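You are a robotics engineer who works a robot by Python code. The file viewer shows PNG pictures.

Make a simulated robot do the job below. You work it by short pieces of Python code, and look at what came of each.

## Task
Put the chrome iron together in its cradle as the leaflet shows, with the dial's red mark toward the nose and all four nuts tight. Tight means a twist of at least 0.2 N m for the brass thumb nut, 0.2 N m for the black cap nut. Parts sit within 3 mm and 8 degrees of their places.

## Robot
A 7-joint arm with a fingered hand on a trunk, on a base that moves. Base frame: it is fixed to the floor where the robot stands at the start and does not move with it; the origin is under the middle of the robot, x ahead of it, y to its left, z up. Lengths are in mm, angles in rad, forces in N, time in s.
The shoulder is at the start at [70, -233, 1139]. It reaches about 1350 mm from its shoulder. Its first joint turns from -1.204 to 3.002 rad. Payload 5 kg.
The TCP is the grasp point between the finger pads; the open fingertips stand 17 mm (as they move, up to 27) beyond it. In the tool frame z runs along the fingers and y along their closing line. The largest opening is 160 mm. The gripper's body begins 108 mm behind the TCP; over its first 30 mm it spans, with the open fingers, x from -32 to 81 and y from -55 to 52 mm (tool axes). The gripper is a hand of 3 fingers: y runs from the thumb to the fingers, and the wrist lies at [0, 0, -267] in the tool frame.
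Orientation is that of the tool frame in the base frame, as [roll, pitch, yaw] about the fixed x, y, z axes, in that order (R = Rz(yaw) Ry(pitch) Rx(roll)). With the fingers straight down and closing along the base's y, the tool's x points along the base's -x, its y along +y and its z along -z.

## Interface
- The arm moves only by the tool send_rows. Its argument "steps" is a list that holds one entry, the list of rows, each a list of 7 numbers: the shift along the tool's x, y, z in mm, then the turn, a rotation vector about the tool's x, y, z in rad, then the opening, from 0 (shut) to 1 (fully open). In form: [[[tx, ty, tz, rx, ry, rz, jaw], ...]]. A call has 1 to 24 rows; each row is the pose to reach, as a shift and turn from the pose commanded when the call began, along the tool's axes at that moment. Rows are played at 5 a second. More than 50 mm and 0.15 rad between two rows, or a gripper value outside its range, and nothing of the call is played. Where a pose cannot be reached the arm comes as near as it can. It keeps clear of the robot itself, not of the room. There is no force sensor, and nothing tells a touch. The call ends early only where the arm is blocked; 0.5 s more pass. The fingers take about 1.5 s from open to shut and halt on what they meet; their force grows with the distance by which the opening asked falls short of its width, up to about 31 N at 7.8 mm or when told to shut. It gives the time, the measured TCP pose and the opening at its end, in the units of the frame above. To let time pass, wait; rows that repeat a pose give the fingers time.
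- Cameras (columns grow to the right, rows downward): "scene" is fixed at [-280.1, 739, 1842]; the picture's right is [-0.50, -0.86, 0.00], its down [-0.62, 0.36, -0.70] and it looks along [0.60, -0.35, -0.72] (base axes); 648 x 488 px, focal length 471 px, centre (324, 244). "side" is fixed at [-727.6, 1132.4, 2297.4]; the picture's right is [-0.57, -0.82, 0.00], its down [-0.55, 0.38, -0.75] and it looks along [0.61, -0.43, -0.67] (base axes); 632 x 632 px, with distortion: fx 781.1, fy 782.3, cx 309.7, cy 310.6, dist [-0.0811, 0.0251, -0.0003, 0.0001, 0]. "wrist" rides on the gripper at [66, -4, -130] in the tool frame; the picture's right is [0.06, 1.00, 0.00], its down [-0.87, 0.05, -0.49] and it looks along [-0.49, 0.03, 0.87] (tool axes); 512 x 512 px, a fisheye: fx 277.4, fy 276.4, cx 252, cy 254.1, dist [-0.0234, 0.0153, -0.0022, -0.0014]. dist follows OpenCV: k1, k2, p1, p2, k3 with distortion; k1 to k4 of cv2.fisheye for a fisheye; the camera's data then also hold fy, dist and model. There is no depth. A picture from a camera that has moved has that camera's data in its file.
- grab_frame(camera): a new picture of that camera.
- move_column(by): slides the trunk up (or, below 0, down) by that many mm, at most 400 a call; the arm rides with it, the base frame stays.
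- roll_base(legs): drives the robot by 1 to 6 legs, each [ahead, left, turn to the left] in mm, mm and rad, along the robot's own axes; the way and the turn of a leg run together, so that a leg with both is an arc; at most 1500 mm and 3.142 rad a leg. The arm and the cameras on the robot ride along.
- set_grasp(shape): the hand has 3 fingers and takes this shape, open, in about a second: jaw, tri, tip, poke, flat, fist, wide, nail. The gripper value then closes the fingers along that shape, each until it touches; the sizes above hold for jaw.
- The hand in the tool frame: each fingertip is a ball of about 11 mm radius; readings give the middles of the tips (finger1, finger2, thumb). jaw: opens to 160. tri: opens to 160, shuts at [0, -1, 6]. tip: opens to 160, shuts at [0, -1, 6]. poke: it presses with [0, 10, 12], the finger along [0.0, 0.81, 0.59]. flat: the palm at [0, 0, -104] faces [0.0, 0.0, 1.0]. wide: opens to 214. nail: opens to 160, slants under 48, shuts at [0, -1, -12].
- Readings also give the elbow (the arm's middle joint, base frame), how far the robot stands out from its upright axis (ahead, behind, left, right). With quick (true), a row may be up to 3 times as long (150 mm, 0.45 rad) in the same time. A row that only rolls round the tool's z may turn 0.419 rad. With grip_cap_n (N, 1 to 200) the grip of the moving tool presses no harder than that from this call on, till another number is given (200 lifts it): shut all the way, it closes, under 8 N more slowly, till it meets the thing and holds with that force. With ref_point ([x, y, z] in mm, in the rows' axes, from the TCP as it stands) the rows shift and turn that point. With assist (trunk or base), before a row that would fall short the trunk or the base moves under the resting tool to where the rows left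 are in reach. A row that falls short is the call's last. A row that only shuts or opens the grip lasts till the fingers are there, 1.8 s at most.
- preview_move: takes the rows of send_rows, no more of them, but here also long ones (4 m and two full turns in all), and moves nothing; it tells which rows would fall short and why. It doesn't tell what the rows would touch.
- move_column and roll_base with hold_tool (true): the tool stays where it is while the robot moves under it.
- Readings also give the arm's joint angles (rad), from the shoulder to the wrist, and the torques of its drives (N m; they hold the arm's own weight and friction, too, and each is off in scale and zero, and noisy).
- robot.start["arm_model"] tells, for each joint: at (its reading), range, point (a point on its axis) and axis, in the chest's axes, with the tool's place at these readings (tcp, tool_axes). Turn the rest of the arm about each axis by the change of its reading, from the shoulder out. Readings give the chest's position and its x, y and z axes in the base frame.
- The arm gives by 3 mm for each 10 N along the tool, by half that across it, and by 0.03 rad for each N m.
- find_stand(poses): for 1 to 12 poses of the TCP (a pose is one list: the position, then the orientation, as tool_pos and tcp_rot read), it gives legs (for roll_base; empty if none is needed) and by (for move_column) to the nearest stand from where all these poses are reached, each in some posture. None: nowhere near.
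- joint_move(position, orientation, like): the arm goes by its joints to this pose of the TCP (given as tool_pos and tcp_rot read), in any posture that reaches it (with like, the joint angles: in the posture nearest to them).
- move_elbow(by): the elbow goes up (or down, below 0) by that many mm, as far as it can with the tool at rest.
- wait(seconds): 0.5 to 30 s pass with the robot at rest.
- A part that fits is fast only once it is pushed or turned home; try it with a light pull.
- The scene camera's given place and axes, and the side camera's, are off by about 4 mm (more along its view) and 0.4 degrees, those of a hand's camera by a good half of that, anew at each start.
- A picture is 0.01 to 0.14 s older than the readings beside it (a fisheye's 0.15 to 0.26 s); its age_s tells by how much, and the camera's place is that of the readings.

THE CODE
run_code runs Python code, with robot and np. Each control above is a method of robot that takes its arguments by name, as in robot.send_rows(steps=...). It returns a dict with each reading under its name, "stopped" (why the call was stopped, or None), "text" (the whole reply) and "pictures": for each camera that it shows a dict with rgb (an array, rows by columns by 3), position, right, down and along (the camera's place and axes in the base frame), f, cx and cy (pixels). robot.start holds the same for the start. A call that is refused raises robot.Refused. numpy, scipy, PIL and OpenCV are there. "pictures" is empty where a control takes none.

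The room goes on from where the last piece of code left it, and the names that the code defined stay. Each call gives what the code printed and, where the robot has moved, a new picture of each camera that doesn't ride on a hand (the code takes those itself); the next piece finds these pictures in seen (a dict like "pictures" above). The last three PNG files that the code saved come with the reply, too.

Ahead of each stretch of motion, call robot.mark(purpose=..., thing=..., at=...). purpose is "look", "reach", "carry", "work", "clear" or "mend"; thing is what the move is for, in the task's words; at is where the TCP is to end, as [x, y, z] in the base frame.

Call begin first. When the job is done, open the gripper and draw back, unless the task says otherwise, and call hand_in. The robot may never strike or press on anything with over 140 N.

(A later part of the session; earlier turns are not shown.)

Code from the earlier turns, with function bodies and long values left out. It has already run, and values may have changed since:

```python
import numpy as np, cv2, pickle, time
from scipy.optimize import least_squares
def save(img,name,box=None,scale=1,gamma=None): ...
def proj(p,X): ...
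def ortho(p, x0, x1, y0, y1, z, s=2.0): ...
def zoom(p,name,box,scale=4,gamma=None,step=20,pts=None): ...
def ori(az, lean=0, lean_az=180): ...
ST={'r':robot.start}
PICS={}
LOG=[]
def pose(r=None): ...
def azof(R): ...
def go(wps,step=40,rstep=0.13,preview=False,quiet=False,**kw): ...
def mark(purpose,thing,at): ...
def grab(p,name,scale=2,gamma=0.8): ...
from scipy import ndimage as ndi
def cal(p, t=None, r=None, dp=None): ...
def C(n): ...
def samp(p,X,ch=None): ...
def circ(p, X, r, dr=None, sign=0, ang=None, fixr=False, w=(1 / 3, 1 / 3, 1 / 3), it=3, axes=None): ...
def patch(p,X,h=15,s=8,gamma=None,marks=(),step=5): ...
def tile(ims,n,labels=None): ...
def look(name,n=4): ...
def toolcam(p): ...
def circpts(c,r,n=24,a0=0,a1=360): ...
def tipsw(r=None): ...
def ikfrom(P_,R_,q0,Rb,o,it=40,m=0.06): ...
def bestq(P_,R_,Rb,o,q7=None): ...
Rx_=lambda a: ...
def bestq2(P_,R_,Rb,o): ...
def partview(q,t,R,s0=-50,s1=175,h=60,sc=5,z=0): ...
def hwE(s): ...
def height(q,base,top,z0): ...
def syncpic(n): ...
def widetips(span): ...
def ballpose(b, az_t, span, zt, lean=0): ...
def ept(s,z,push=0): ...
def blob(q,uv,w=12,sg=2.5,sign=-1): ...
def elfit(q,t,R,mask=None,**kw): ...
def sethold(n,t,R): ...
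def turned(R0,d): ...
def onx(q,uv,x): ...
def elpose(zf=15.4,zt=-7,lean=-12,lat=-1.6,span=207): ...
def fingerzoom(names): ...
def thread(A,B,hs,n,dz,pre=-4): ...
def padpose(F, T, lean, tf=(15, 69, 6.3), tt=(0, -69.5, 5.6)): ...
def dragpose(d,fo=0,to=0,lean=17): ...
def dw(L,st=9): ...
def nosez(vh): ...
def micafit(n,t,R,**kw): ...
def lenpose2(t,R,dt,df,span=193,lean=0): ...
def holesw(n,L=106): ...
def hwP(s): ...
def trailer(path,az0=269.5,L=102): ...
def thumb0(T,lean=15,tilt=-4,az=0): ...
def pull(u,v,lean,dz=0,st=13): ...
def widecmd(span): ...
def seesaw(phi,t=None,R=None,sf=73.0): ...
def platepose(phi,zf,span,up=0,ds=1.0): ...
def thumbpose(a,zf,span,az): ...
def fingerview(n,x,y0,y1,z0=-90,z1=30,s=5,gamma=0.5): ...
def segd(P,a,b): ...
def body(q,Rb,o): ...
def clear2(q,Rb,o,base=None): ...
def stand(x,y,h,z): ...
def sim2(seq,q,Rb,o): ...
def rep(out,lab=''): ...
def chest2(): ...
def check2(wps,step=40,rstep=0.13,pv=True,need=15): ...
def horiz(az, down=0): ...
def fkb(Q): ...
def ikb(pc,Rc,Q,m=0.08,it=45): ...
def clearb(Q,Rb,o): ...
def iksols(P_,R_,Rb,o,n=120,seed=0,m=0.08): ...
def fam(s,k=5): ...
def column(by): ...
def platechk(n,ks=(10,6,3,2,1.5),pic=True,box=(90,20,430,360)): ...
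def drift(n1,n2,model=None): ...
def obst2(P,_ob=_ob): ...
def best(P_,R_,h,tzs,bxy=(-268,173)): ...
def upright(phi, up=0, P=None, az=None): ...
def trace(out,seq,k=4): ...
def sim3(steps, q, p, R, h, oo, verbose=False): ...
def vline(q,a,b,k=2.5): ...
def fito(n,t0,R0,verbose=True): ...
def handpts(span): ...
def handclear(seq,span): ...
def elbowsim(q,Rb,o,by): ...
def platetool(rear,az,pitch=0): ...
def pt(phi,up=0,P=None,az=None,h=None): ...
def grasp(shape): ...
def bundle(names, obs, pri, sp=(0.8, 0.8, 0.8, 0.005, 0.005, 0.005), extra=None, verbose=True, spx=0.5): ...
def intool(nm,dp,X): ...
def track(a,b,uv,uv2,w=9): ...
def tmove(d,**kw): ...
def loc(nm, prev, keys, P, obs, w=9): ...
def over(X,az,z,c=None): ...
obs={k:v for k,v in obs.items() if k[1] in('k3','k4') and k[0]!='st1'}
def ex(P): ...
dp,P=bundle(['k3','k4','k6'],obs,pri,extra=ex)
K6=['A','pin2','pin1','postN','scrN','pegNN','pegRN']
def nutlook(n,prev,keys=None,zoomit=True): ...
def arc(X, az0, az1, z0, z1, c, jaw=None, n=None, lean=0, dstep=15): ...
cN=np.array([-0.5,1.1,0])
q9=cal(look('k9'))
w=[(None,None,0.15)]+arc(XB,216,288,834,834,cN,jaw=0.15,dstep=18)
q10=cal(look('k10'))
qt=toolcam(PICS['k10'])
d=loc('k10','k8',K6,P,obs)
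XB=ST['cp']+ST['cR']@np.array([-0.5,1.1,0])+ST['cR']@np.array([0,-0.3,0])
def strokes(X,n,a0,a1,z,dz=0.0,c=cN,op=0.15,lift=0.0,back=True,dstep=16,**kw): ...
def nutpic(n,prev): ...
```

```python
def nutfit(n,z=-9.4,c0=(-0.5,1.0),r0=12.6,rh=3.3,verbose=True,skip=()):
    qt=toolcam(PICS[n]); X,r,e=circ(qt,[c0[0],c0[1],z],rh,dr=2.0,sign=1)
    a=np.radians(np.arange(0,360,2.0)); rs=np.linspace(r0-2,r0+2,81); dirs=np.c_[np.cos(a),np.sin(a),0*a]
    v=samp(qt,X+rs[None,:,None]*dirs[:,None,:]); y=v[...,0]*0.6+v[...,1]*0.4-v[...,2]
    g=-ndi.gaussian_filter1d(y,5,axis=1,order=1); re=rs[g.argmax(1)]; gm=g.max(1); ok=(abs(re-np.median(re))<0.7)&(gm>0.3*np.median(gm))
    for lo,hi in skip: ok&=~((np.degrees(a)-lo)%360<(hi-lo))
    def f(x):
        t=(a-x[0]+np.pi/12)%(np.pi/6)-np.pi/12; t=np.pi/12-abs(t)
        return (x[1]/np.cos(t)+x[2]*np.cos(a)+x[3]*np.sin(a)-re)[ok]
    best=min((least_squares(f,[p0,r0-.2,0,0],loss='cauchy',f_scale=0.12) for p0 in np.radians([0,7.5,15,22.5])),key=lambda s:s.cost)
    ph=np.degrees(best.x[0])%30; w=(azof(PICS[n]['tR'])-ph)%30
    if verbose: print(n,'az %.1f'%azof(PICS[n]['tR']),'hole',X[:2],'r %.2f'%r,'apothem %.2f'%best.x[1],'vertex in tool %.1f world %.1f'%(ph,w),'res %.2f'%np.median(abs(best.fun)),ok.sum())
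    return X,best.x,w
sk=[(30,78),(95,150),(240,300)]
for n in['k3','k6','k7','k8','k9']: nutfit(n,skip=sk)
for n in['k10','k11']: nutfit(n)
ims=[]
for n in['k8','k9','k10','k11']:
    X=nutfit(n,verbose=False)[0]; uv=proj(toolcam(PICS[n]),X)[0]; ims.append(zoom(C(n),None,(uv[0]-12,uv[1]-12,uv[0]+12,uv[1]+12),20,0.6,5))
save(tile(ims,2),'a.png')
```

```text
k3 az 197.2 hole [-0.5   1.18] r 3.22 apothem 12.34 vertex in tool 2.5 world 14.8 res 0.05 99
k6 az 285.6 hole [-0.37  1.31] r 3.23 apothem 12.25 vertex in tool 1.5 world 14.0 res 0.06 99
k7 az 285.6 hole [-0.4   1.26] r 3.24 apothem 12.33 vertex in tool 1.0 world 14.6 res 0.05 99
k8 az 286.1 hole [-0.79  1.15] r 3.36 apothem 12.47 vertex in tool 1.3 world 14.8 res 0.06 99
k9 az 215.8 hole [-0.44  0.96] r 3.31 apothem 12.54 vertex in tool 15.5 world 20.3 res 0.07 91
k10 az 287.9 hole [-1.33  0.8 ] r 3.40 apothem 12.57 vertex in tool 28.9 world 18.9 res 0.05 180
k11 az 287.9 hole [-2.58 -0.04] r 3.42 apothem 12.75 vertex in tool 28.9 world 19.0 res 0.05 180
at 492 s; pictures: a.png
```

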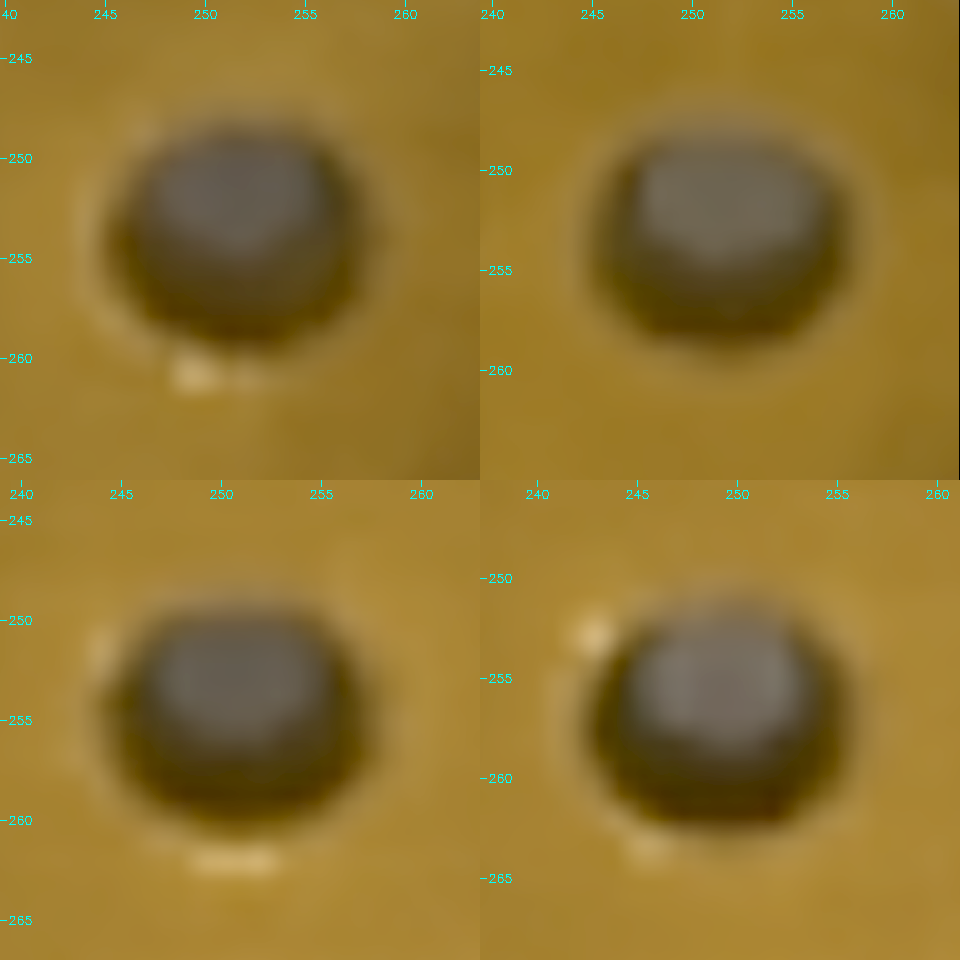

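```python
XB=XB+ST['cR']@np.array([0,-0.6,0]); zc=836.5
p0,R0=over(XB,290,zc,cN)
go([(p0,R0,None),(None,None,0.0)],grip_cap_n=16,quiet=True); look('k12'); print(ST['r']['fingertips'],ST['r']['opening']); nutfit('k12',skip=sk)
go(arc(XB,290,215,zc-0.5,zc-2,cN,jaw=0.0,dstep=10),rstep=0.41); look('k13'); print(ST['r']['fingertips'],ST['r']['opening'],ST['r']['joint torques']); nutfit('k13',skip=sk)
save(tile([zoom(C(k),None,(215,215,295,295),8,0.6,10) for k in('k12','k13')],2),'a.png')
```

```text
[[15.1, 13.4, -12.0], [-15.2, 15.2, -10.8], [-0.4, -22.1, -12.8]] 12.1
k12 az 290.0 hole [-0.53 -0.04] r 3.34 apothem 12.32 vertex in tool 0.8 world 19.2 res 0.06 98
t 495.9 p [401.22 250.46 835.5 ] az 214.75 z [0.001, 0.004, -1.0] open 11.3 stop None
   q [-0.073, 2.04, -0.693, 2.361, -0.698, -0.136, 1.127] elb [ 455.  -13. 1528.] chest z 1299.2 tq [11.19, 40.37, 7.74, -0.07, -1.26, 0.07, 0.13]
   meas-cmd [1.68 0.4  1.  ] [ 0.22 -0.06 -0.25]
[[15.1, 12.2, -12.3], [-14.6, 16.0, -11.1], [1.1, -22.0, -13.8]] 11.3 [11.12, 39.96, 7.72, -1.0, -0.99, -0.03, 0.25]
k13 az 214.9 hole [-1.48  0.59] r 3.34 apothem 12.43 vertex in tool 28.3 world 6.6 res 0.04 92
at 496 s; pictures: scene, side, a.png
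```

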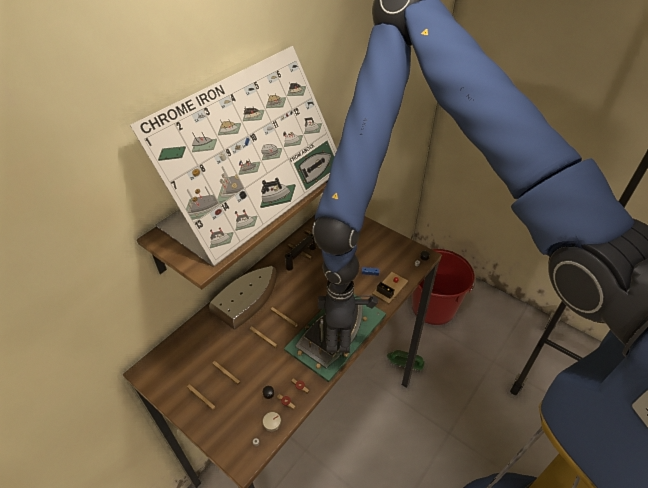

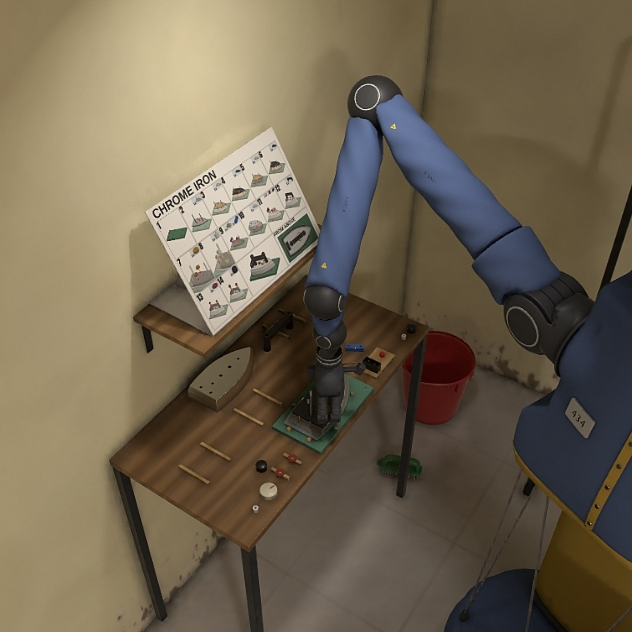

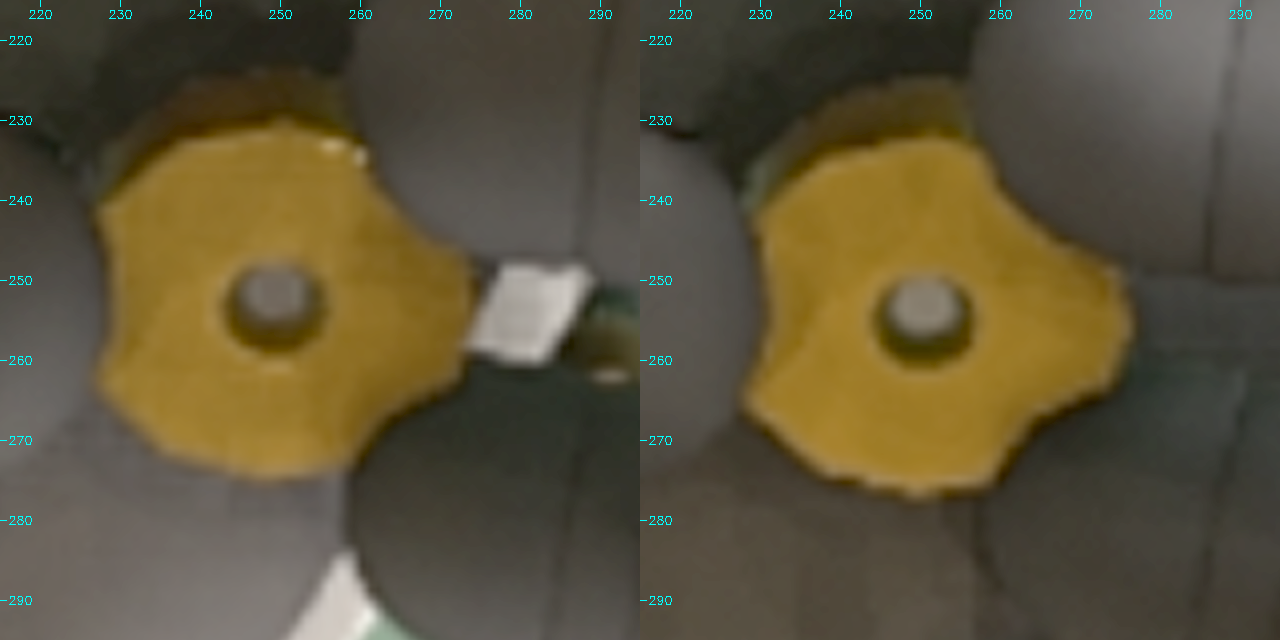

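```python
def tipdepth(n,verbose=True,z=-9.4):
    qt=toolcam(PICS[n]); X,bx,w=nutfit(n,verbose=False,skip=sk); Xo=X+[bx[2],bx[3],0]
    xs=np.arange(-4.5,4.6,0.1); Pp=Xo+np.stack(np.broadcast_arrays(xs[:,None],np.linspace(-.6,.6,5)[None,:],0.),-1); v=samp(qt,Pp).mean(1)[:,2]
    g=ndi.gaussian_filter1d(v,2,order=1); i=g.argmax()
    a=np.arange(100,261,10); Y,r,e=circ(qt,Xo+[1.0,0,0],2.0,dr=1.2,sign=-1,ang=a,w=(0,0,1),fixr=True)
    k=(qt['position'][0]-Xo[0])/(Xo[2]-qt['position'][2])
    if verbose: print(n,'edge %.2f'%xs[i],'disc',(Y-Xo)[:2],'depth %.2f'%((Y-Xo)[0]/k))
    return v
for n in['k8','k9','k10','k11','k12','k13']: tipdepth(n)
```

```text
k8 edge -0.40 disc [ 1.58 -0.13] depth 2.79
k9 edge -0.50 disc [1.41 0.14] depth 2.50
k10 edge -0.80 disc [ 1.3 -0.1] depth 2.29
k11 edge -0.60 disc [ 1.25 -0.03] depth 2.16
k12 edge -0.70 disc [1.23 0.02] depth 2.20
k13 edge -0.70 disc [ 1.24 -0.07] depth 2.18
at 496 s; pictures: none, as the robot has not moved
```

```python
ims=[]
for n in['k8','k9','k10','k11','k12','k13']:
    X,bx,w=nutfit(n,verbose=False,skip=sk); Xo=X+[bx[2],bx[3],0]; qt=toolcam(PICS[n])
    o=ortho(qt,Xo[0]-6,Xo[0]+6,Xo[1]-6,Xo[1]+6,Xo[2],32).astype(float); o=np.ascontiguousarray(np.clip(o*255/np.percentile(o,99.5),0,255).astype(np.uint8)); cv2.drawMarker(o,(192,192),(255,0,255),cv2.MARKER_CROSS,12,1); ims.append(o)
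save(tile(ims,3),'a.png')
ims=[]
for n in['k3','k4','k6']:
    c=cal(PICS[n],dp=dp[n]); uv=proj(c,P['A'])[0]; pts=np.vstack([proj(c,circpts(np.r_[P['A'][:2],z],2.9)[0]) for z in(829.5,842.2)])
    ims.append(zoom(c,None,(uv[0]-12,uv[1]-22,uv[0]+16,uv[1]+8),14,0.7,5,pts=pts))
save(tile(ims,3),'b.png')
```

```text
at 496 s; pictures: a.png, b.png
```

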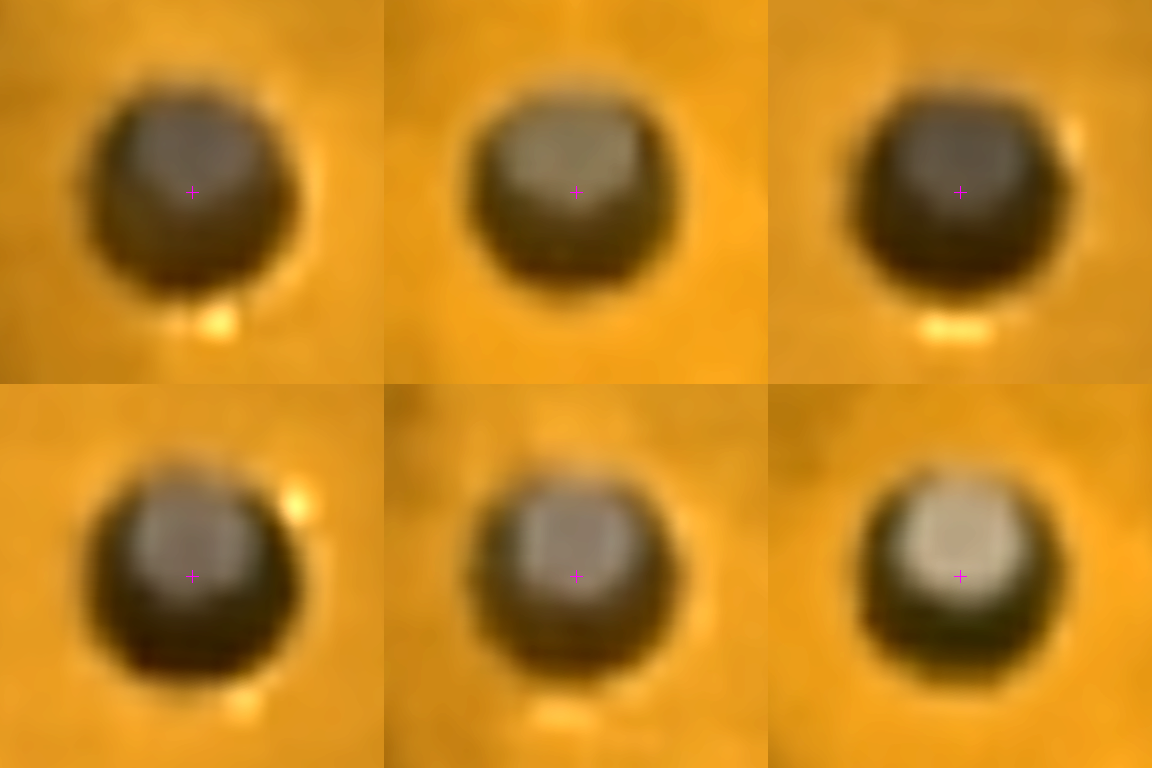

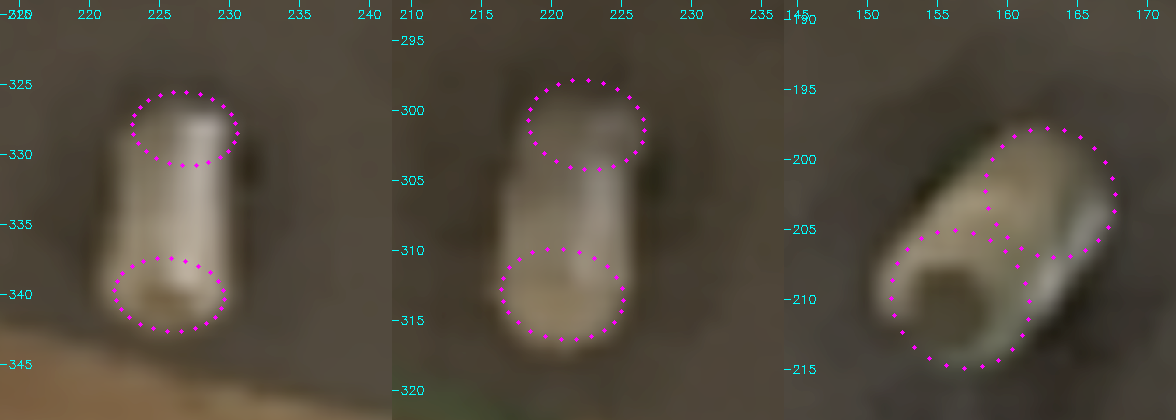

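```python
def strokes(X,n,a0,a1,z,dz=0.33,c=cN,op=0.16,lift=0.0,dstep=20,cap=14,stop=0.22,tq0=0.15):
    # begins holding the nut at the end of a stroke (az a1); ends the same way
    for i in range(n):
        am=(a0+a1)/2
        w=[(None,None,op)]+arc(X,a1,am,z,z+lift,c,jaw=op,dstep=dstep)+arc(X,am,a0,z+lift,z,c,jaw=op,dstep=dstep)+[(None,None,0.0)]+arc(X,a0,a1,z,z-dz,c,jaw=0.0,dstep=dstep)
        go(w,rstep=0.41,quiet=True,grip_cap_n=cap); r=ST['r']; z-=dz
        print('  t %.1f end az %.1f'%(r['clock'],azof(pose()[1])),'z %.1f'%pose()[0][2],'open',r['opening'],'tq',r['joint torques'][3:],r['stopped'])
        if r['stopped'] or abs(r['joint torques'][6]-tq0)>stop: break
    return z
XB=XB+0.5*np.array([np.cos(.35),np.sin(.35),0])
zc=strokes(XB,4,291,215,836.8); look('k14'); nutfit('k14',skip=sk)
def holes(ns,f='a.png'):
    ims=[]
    for n in ns:
        X,bx,w=nutfit(n,verbose=False,skip=sk); Xo=X+[bx[2],bx[3],0]; qt=toolcam(PICS[n])
        o=ortho(qt,Xo[0]-8,Xo[0]+8,Xo[1]-8,Xo[1]+8,Xo[2],32).astype(float); o=np.ascontiguousarray(np.clip(o*255/np.percentile(o,99.5),0,255).astype(np.uint8)); cv2.drawMarker(o,(256,256),(255,0,255),cv2.MARKER_CROSS,12,1); ims.append(o)
    ims+=[zoom(C(n),None,(220,222,284,286),8,0.6,10) for n in ns]
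    save(tile(ims,len(ns)),f)
holes(['k13','k14'])
```

```text
Traceback (most recent call last):
  File "code263", line 11, in <module>
    zc=strokes(XB,4,291,215,836.8); look('k14'); nutfit('k14',skip=sk)
  File "code263", line 6, in strokes
    go(w,rstep=0.41,quiet=True,grip_cap_n=cap); r=ST['r']; z-=dz
    ~~^^^^^^^^^^^^^^^^^^^^^^^^^^^^^^^^^^^^^^^^
Refused: row 2 steps farther than a row can; nothing moved
at 496 s; pictures: scene, side
```

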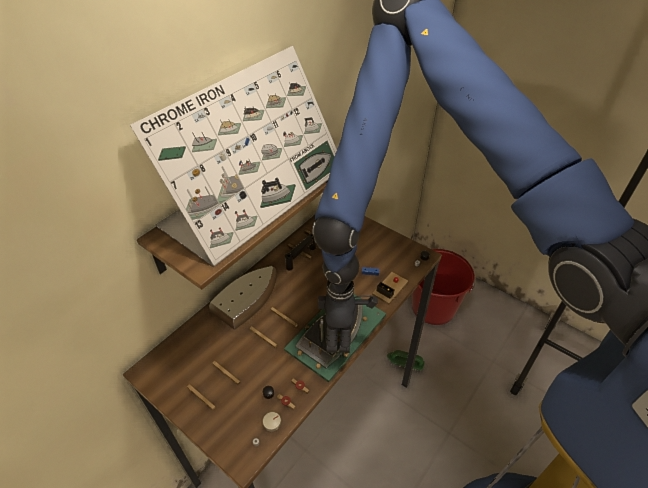

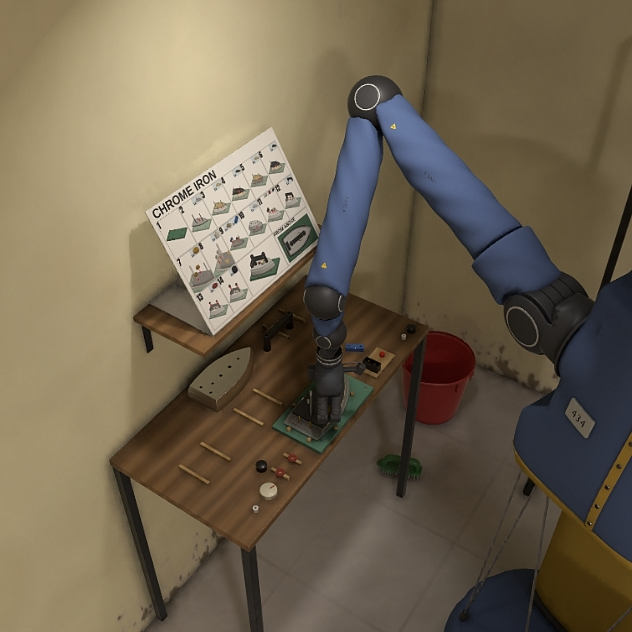

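```python
def strokes(X,n,a0,a1,z,dz=0.33,c=cN,op=0.16,dstep=20,cap=14,stop=0.22,tq0=0.15):
    # begins holding the nut at the end of a stroke (az a1); ends the same way
    for i in range(n):
        X0=ST['cp']+ST['cR']@c; a_=azof(ST['cR']); a_=a0+((a_-a0+180)%360-180); X1=np.array([X[0],X[1],z]); m=int(np.ceil(abs(a0-a_)/dstep))
        w=[(None,None,op)]+[(X0+(X1-X0)*t-ori(a_+(a0-a_)*t)@c,ori(a_+(a0-a_)*t),op) for t in np.linspace(0,1,m+1)[1:]]+[(None,None,0.0)]+arc(X,a0,a1,z,z-dz,c,jaw=0.0,dstep=dstep)
        go(w,rstep=0.41,quiet=True,grip_cap_n=cap); r=ST['r']; z-=dz
        print('  t %.1f end az %.1f'%(r['clock'],azof(pose()[1])),'z %.1f'%pose()[0][2],'open',r['opening'],'tq',r['joint torques'][3:],r['stopped'])
        if r['stopped'] or abs(r['joint torques'][6]-tq0)>stop: break
    return z
def holes(ns,f='a.png'):
    ims=[]
    for n in ns:
        X,bx,w=nutfit(n,verbose=False,skip=sk); Xo=X+[bx[2],bx[3],0]; qt=toolcam(PICS[n])
        o=ortho(qt,Xo[0]-8,Xo[0]+8,Xo[1]-8,Xo[1]+8,Xo[2],32).astype(float); o=np.ascontiguousarray(np.clip(o*255/np.percentile(o,99.5),0,255).astype(np.uint8)); cv2.drawMarker(o,(256,256),(255,0,255),cv2.MARKER_CROSS,12,1); ims.append(o)
    ims+=[zoom(C(n),None,(220,222,284,286),8,0.6,10) for n in ns]
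    save(tile(ims,len(ns)),f)
zc=strokes(XB,4,291,215,836.3); look('k14'); nutfit('k14',skip=sk); holes(['k13','k14'])
```

```text
t 500.6 end az 214.6 z 836.0 open 10.5 tq [-0.53, -1.23, -0.19, -0.16] None
k14 az 214.6 hole [-0.48  0.73] r 3.35 apothem 12.40 vertex in tool 10.8 world 23.7 res 0.08 87
at 501 s; pictures: scene, side, a.png
```

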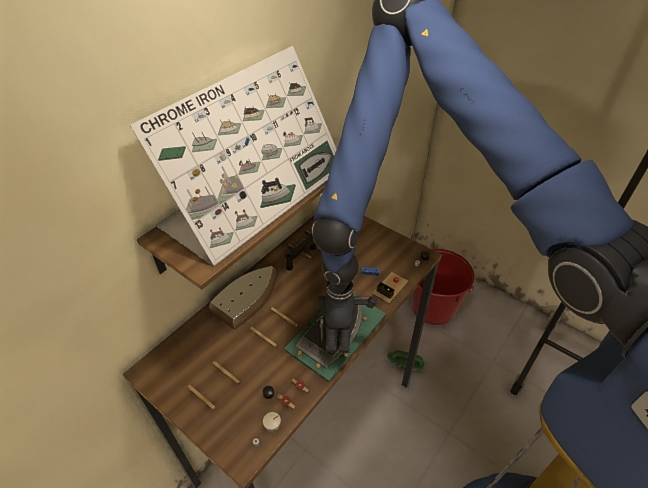

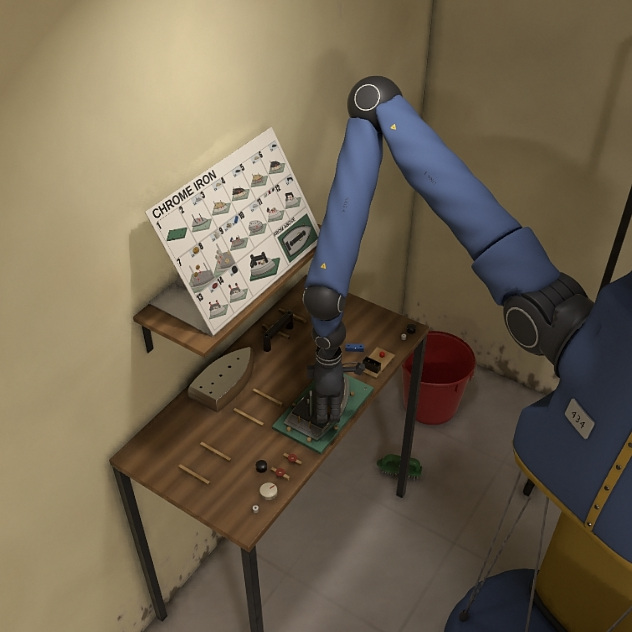

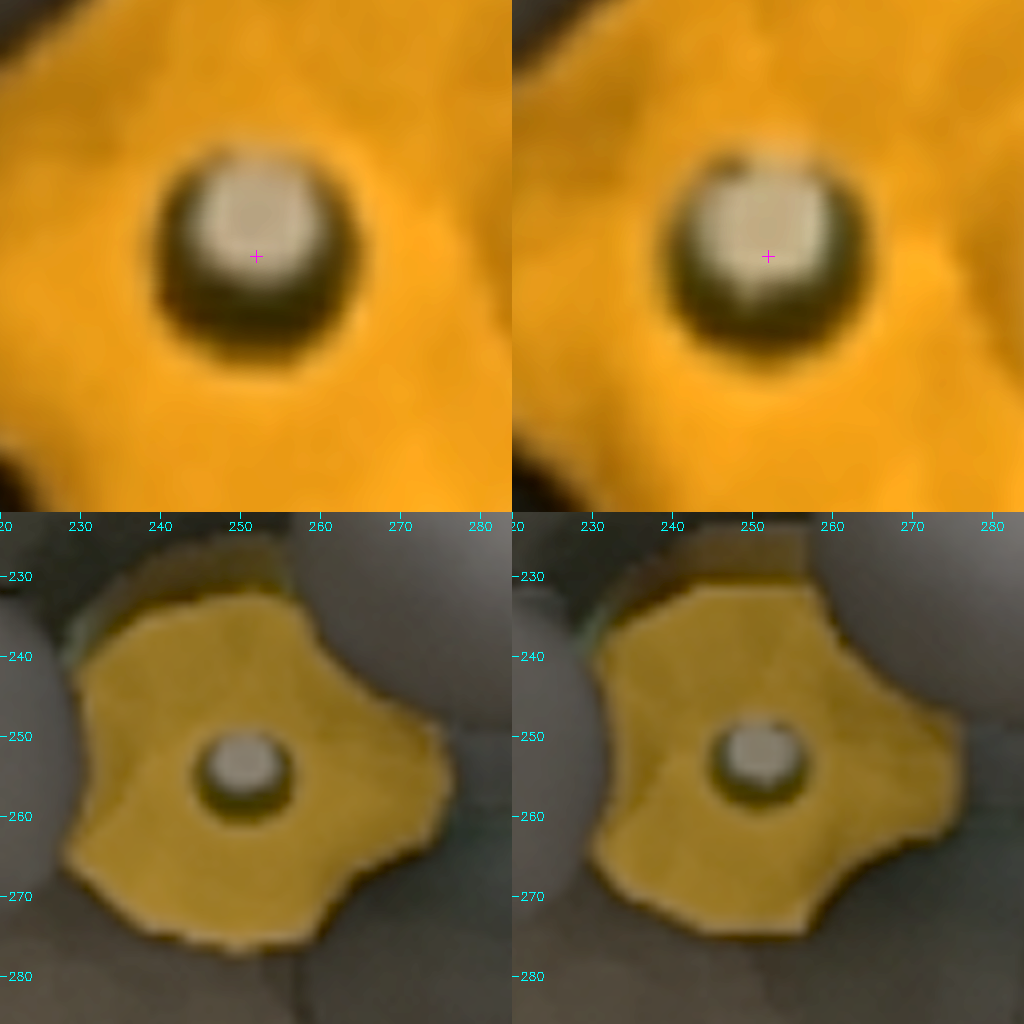

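```python
for l in LOG[-8:]: print(l['clock'],l['joint torques'],l['joint angles'][6],l['fingertips'],l['chest position'][2])
grab(C('k14'),'a.png',2,0.7)
```

```text
491.4 [14.47, 40.31, 8.82, 1.05, 0.03, 0.21, 0.26] -0.145 [[14.4, 22.2, -12.2], [-15.4, 24.1, -10.5], [0.2, -23.5, -13.7]] 1298.5
492.1 [15.16, 40.36, 8.94, -0.55, -0.01, 0.03, 0.19] -0.145 [[14.4, 22.2, -12.2], [-15.4, 24.1, -10.5], [0.4, -25.7, -12.7]] 1298.5
493.4 [14.67, 40.76, 9.46, 0.1, -0.05, 0.04, 0.13] -0.178 [[14.5, 13.9, -12.3], [-14.5, 16.4, -11.4], [-0.4, -22.1, -12.8]] 1298.5
494.0 [15.12, 40.06, 9.13, 0.46, 0.14, 0.14, 0.17] -0.178 [[15.1, 13.4, -12.0], [-15.2, 15.2, -10.8], [-0.4, -22.1, -12.8]] 1298.5
495.9 [11.19, 40.37, 7.74, -0.07, -1.26, 0.07, 0.13] 1.127 [[15.1, 12.2, -12.3], [-14.6, 16.0, -11.1], [1.1, -22.0, -13.8]] 1299.2
496.4 [11.12, 39.96, 7.72, -1.0, -0.99, -0.03, 0.25] 1.127 [[15.1, 12.2, -12.3], [-14.6, 16.0, -11.1], [1.1, -22.0, -13.8]] 1299.2
500.6 [11.92, 40.82, 7.14, -0.53, -1.23, -0.19, -0.16] 1.136 [[15.2, 13.6, -12.1], [-15.3, 14.2, -12.3], [0.6, -19.9, -14.4]] 1296.3
501.1 [11.65, 40.95, 6.81, -0.67, -1.44, -0.05, 0.14] 1.136 [[15.2, 13.6, -12.1], [-15.3, 14.2, -12.3], [0.6, -19.9, -14.4]] 1296.3
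at 501 s; pictures: a.png
```

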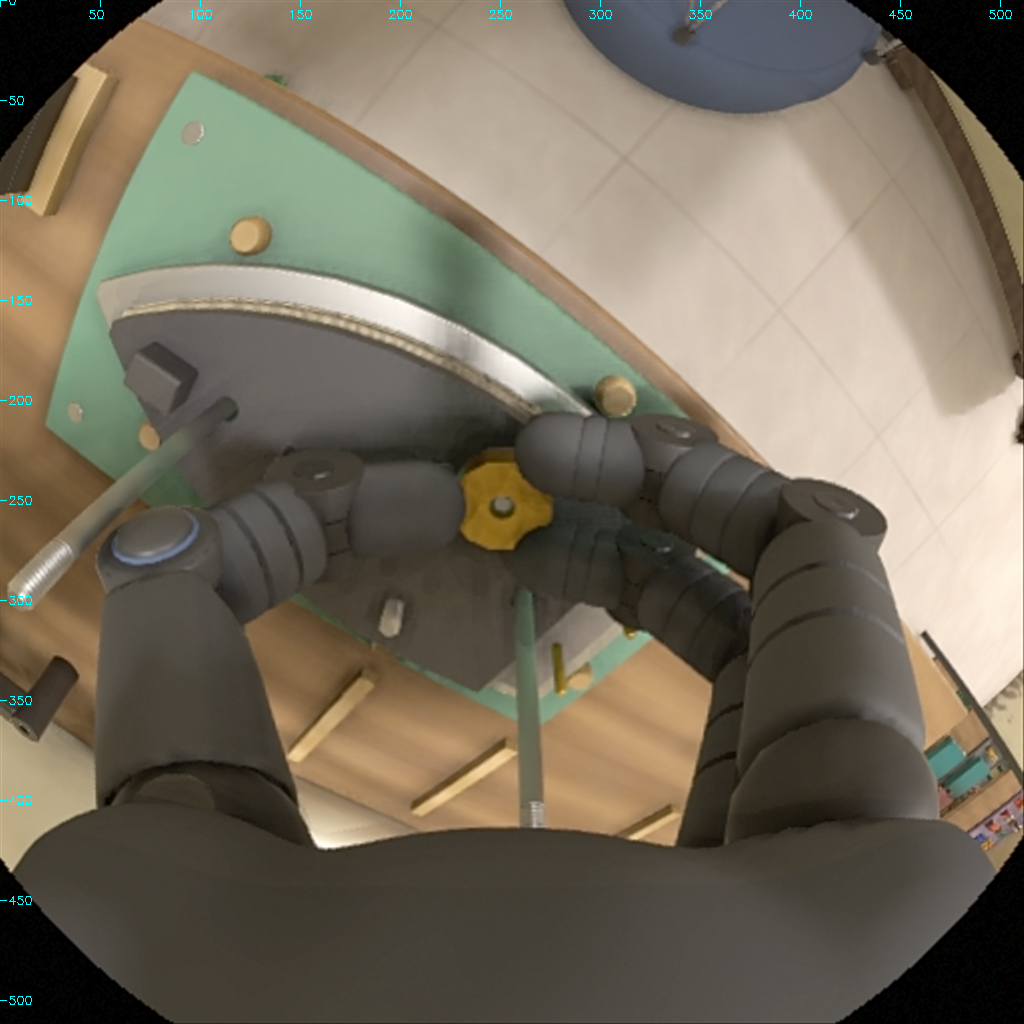

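```python
XB=np.array([399.1,251.15,0])
def strokes(X,n,a0,a1,z,dz=0.3,c=cN,op=0.16,dstep=20,cap=14,stop=0.42):
    for i in range(n):
        X0=ST['cp']+ST['cR']@c; a_=azof(ST['cR']); a_=a0+((a_-a0+180)%360-180); X1=np.array([X[0],X[1],z]); m=int(np.ceil(abs(a0-a_)/dstep))
        w=[(None,None,op)]+[(X0+(X1-X0)*t-ori(a_+(a0-a_)*t)@c,ori(a_+(a0-a_)*t),op) for t in np.linspace(0,1,m+1)[1:]]+[(None,None,0.0)]+arc(X,a0,a1,z,z-dz,c,jaw=0.0,dstep=dstep)
        go(w,rstep=0.41,quiet=True,grip_cap_n=cap); r=ST['r']; z-=dz
        print('  t %.1f end az %.1f'%(r['clock'],azof(pose()[1])),'z %.1f'%pose()[0][2],'open',r['opening'],'tq',r['joint torques'][3:],r['stopped'])
        if r['stopped'] or r['joint torques'][6]>stop: break
    return z
zc=strokes(XB,6,291,214,zc); look('k15'); nutfit('k15',skip=sk); holes(['k14','k15']); print(zc,ST['r']['joint torques'])
```

```text
t 505.4 end az 213.7 z 837.9 open 10.4 tq [0.76, -1.07, 0.39, 0.15] None
  t 509.4 end az 213.6 z 836.3 open 8.3 tq [-3.62, -0.29, -1.37, 0.14] None
  t 513.3 end az 213.7 z 836.5 open 10.2 tq [0.58, -0.66, 0.38, 0.07] None
  t 517.4 end az 213.6 z 836.0 open 6.7 tq [2.39, 0.9, 1.08, 0.14] None
  t 521.5 end az 213.8 z 835.7 open 5.8 tq [1.72, -0.6, 0.98, 0.09] None
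  t 525.1 end az 213.6 z 836.1 open 10.2 tq [1.31, 0.54, 0.38, 0.1] None
k15 az 213.8 hole [-0.96  1.58] r 3.34 apothem 12.40 vertex in tool 14.9 world 18.9 res 0.08 78
834.1700000000002 [12.3, 38.63, 9.81, 1.85, 0.53, 0.57, 0.14]
at 526 s; pictures: scene, side, a.png
```

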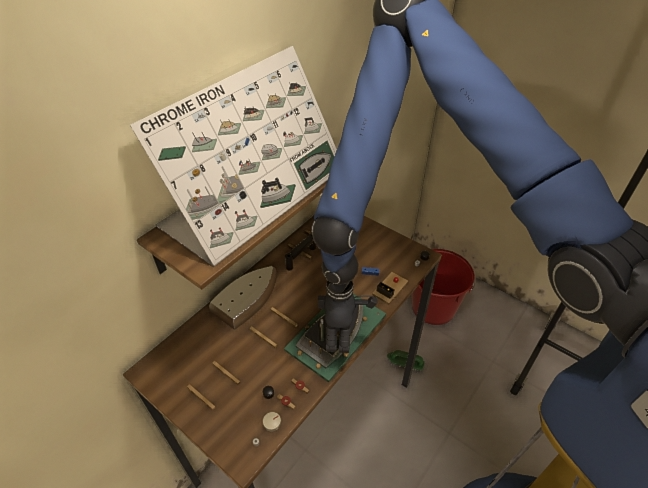

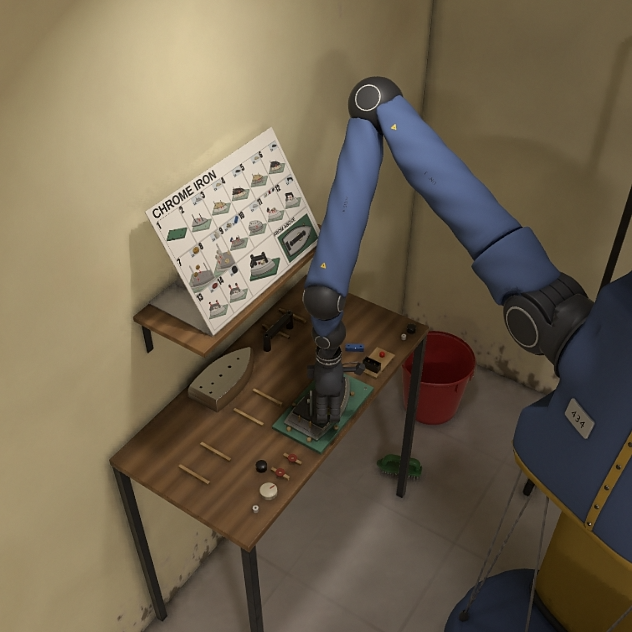

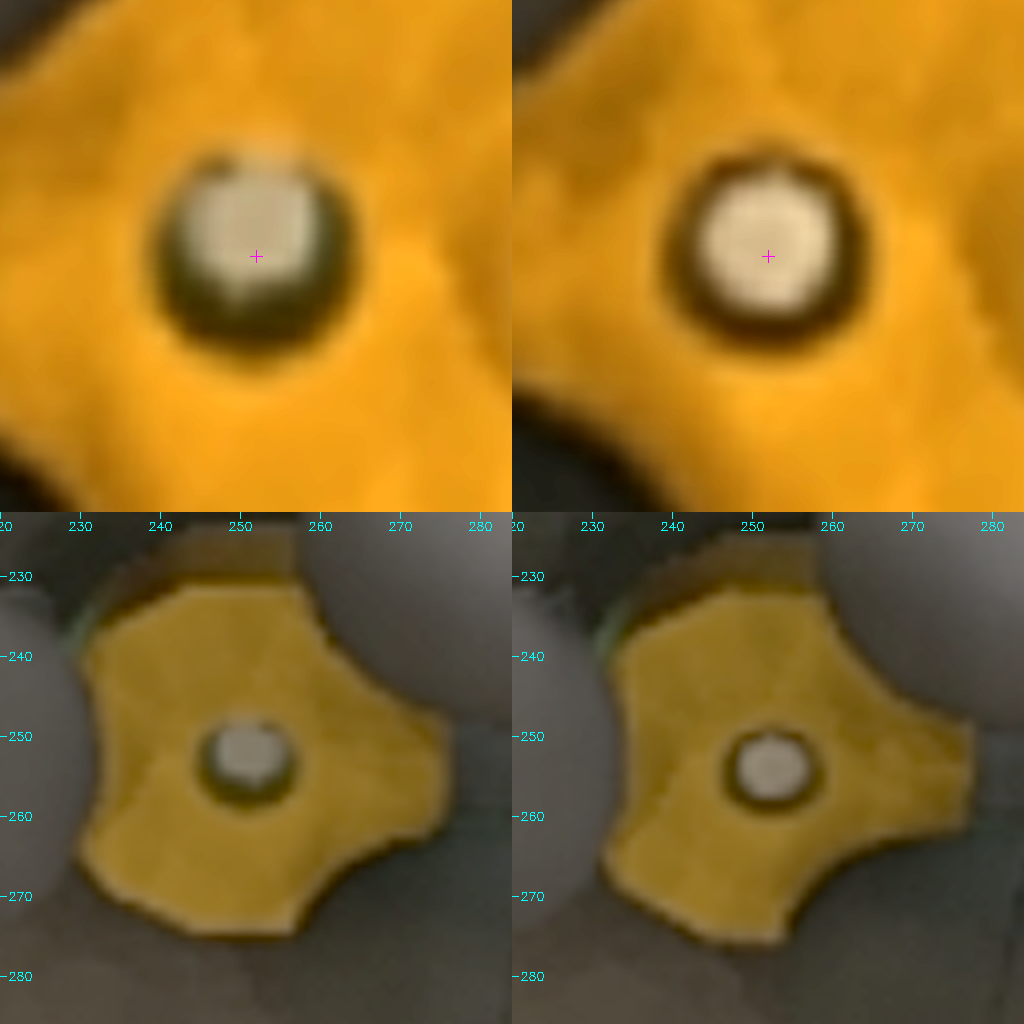

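```python
R=ori(214); yv=R[:,1]; p0=ST['cp'].copy()
wps=[(None,None,0.19),(p0+[0,0,12],R,0.2),(p0+[0,0,24]+yv*10,R,0.33),(p0+[0,0,27]+yv*24,R,0.55)]
mark('work','brass thumb nut',wps[-1][0])
if check2(wps,need=10):
    go(wps); q=cal(look('k16')); print(ST['r']['fingertips'],tipsw()); grab(q,'a.png',2,0.7)
```

```text
sim q [-0.07  2.06 -0.61  2.4  -0.76 -0.1   1.21] elb [ 454.  -14. 1532.] err 0.0 {'studs': 23, 'parts': 84} margin 0.12 j4
4 rows: every row is in reach
t 527.9 p [386.87 269.86 861.  ] az 213.90 z [0.0, -0.0, -1.0] open 111.1 stop None
   q [-0.077, 2.059, -0.607, 2.396, -0.754, -0.103, 1.216] elb [ 450.  -10. 1536.] chest z 1295.6 tq [14.91, 39.93, 9.83, -0.23, 0.03, 0.04, 0.07]
   meas-cmd [ 0.99  0.01 -0.17] [-0.03 -0.02 -0.1 ]
[[15.1, 54.2, 5.9], [-14.9, 53.8, 7.3], [-0.4, -56.0, 4.9]] [[343.96 306.59 855.37]
 [369.09 322.99 853.97]
 [418.28 223.76 856.43]]
at 529 s; pictures: scene, side, a.png
```

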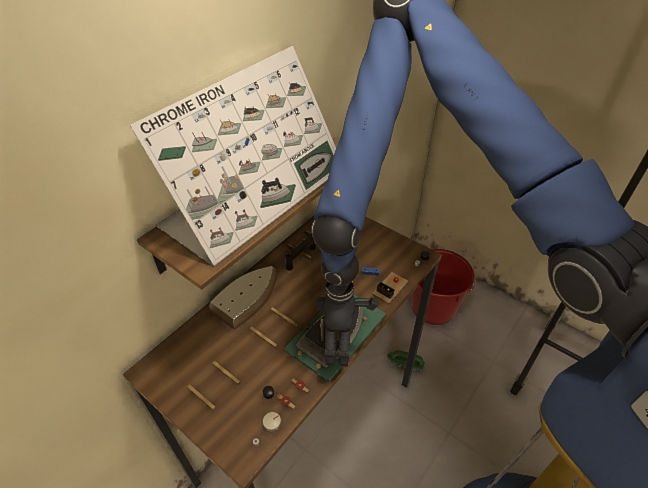

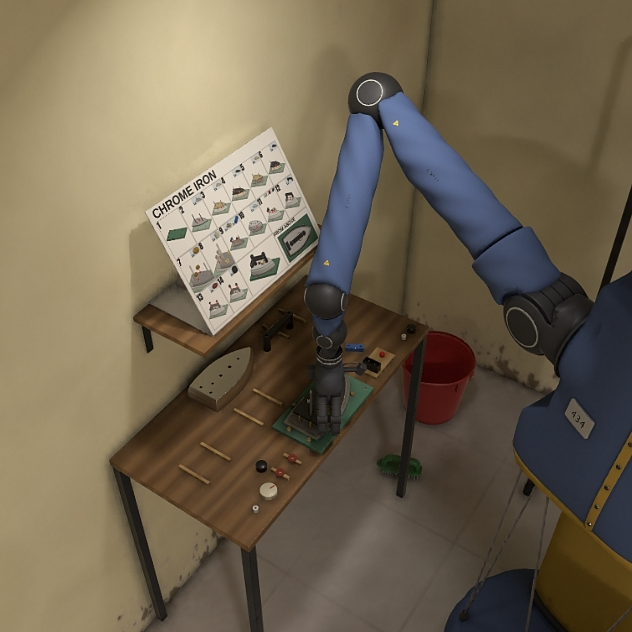

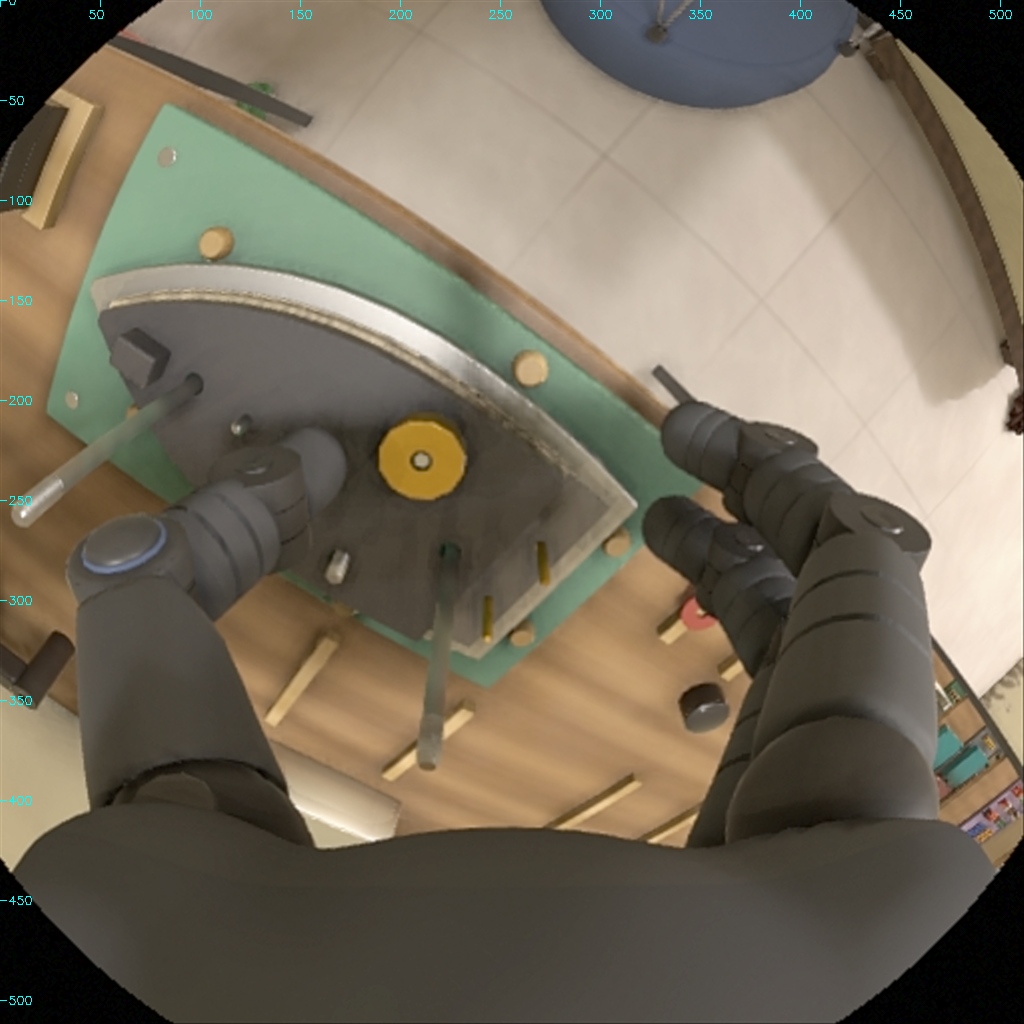

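```python
THB=np.array([-0.2,-56.0,4.9])
def orbit(X,R,a0,turns,r=19.0,z=843.3,r0=25.5,step=24,tip=THB,enter=True,leave=True):
    f=lambda a,rr:(np.array([X[0]+rr*np.cos(np.radians(a)),X[1]+rr*np.sin(np.radians(a)),z])-R@tip,R,None)
    n=int(round(turns*360/step)); w=[f(a0+step,r0)] if enter else []
    w+=[f(a0-i*step,r) for i in range(0 if enter else 1,n)]
    w+=[f(a0-n*step,r0 if leave else r)]
    return w
wps=orbit(XB,R,304,1); pre=(wps[0][0]+[0,0,5],R,None); wps=[pre]+wps
if check2(wps,need=10):
    go(wps); q=cal(look('k17')); print(ST['r']['fingertips'])
    save(tile([zoom(C(k),None,(170,190,260,270),7,0.6,10) for k in('k16','k17')],2),'a.png')
```

```text
sim q [-0.11  2.02 -0.57  2.39 -0.78 -0.12  1.22] elb [ 465.   -9. 1513.] err 0.0 {'studs': 26} margin 0.08 j4
18 rows: every row is in reach
t 532.7 p [382.13 275.88 850.6 ] az 213.95 z [0.001, -0.004, -1.0] open 87.7 stop None
   q [-0.103, 2.019, -0.572, 2.393, -0.785, -0.133, 1.229] elb [ 460.   -9. 1516.] chest z 1298.0 tq [13.93, 39.39, 10.5, 0.08, 0.13, -0.02, 0.12]
   meas-cmd [ 0.25 -0.44  2.4 ] [-0.2  -0.07 -0.05]
[[15.1, 54.2, 5.9], [-14.9, 53.8, 7.3], [-0.4, -56.0, 4.9]]
at 534 s; pictures: scene, side, a.png
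```

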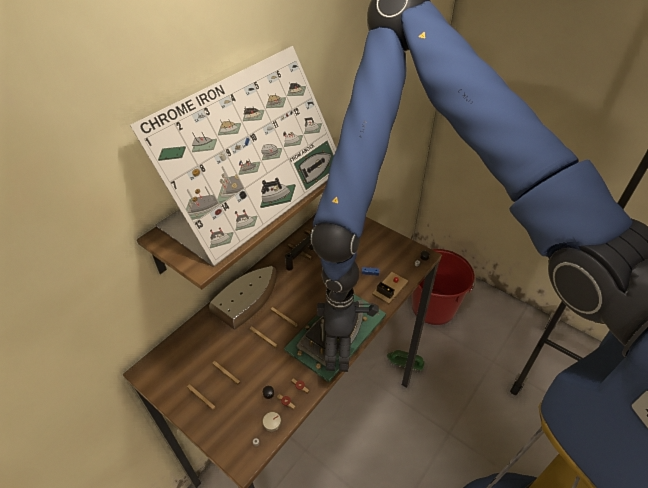

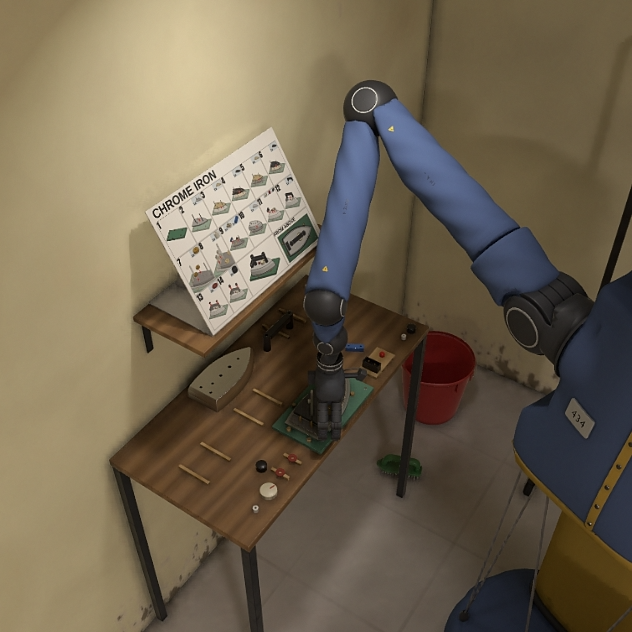

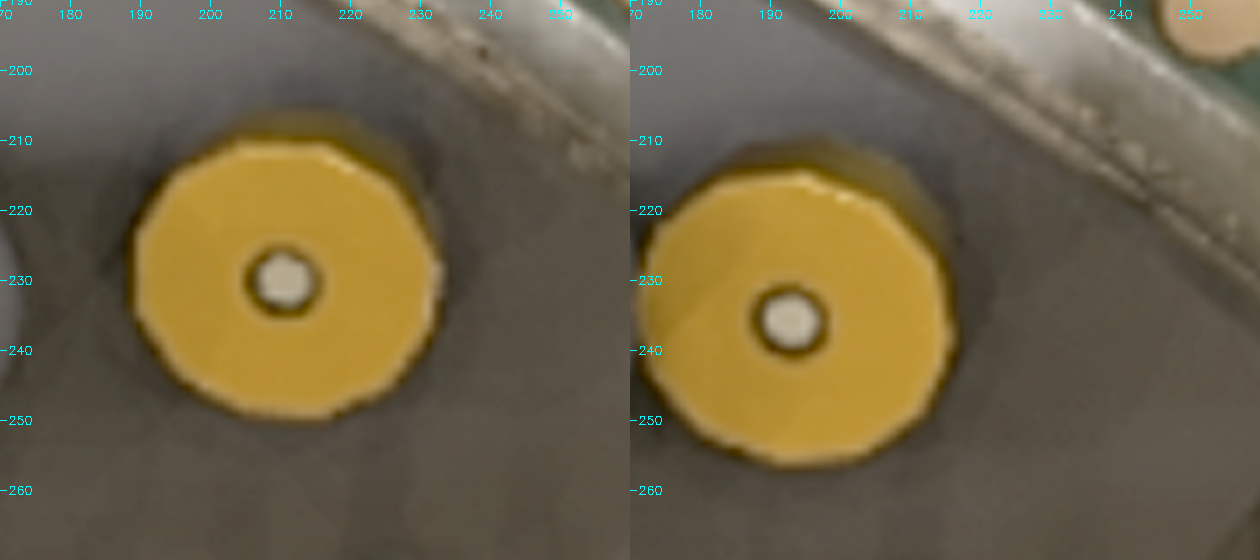

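```python
def nutdepth(n,X0=None,z=843.5,ang=None):
    q=C(n); X0=np.r_[P['B'][:2],z] if X0 is None else X0
    Y,r2,e2=circ(q,X0,2.6,dr=2.5,sign=-1,w=(0,0,1),it=5); Y,r2,e2=circ(q,Y,2.1,dr=1.0,sign=-1,w=(0,0,1),it=3)
    X,r,e=circ(q,Y,12.5,dr=2.0,sign=-1,w=(.6,.4,-1),it=4,ang=ang)
    k=(Y-q['position'])[:2]/(q['position'][2]-z); d=(Y-X)[:2]; h=d@k/(k@k)
    print(n,'nut',X[:2],'r %.2f'%r,'disc r %.2f'%r2,'off',d,'stud above nut %.2f'%h,'across %.2f'%np.cross(np.r_[k/np.linalg.norm(k),0],np.r_[d,0])[2]); return patch(q,X,16,16,0.7,[(X,r),(Y,r2)])
save(tile([nutdepth(n) for n in('k16','k17')],2),'a.png')
```

```text
k16 nut [400.84 251.68] r 12.73 disc r 2.06 off [-0.21 -0.04] stud above nut -0.43 across 0.03
k17 nut [400.34 250.04] r 12.74 disc r 2.05 off [-0.06 -0.03] stud above nut -0.12 across -0.01
at 534 s; pictures: a.png
```

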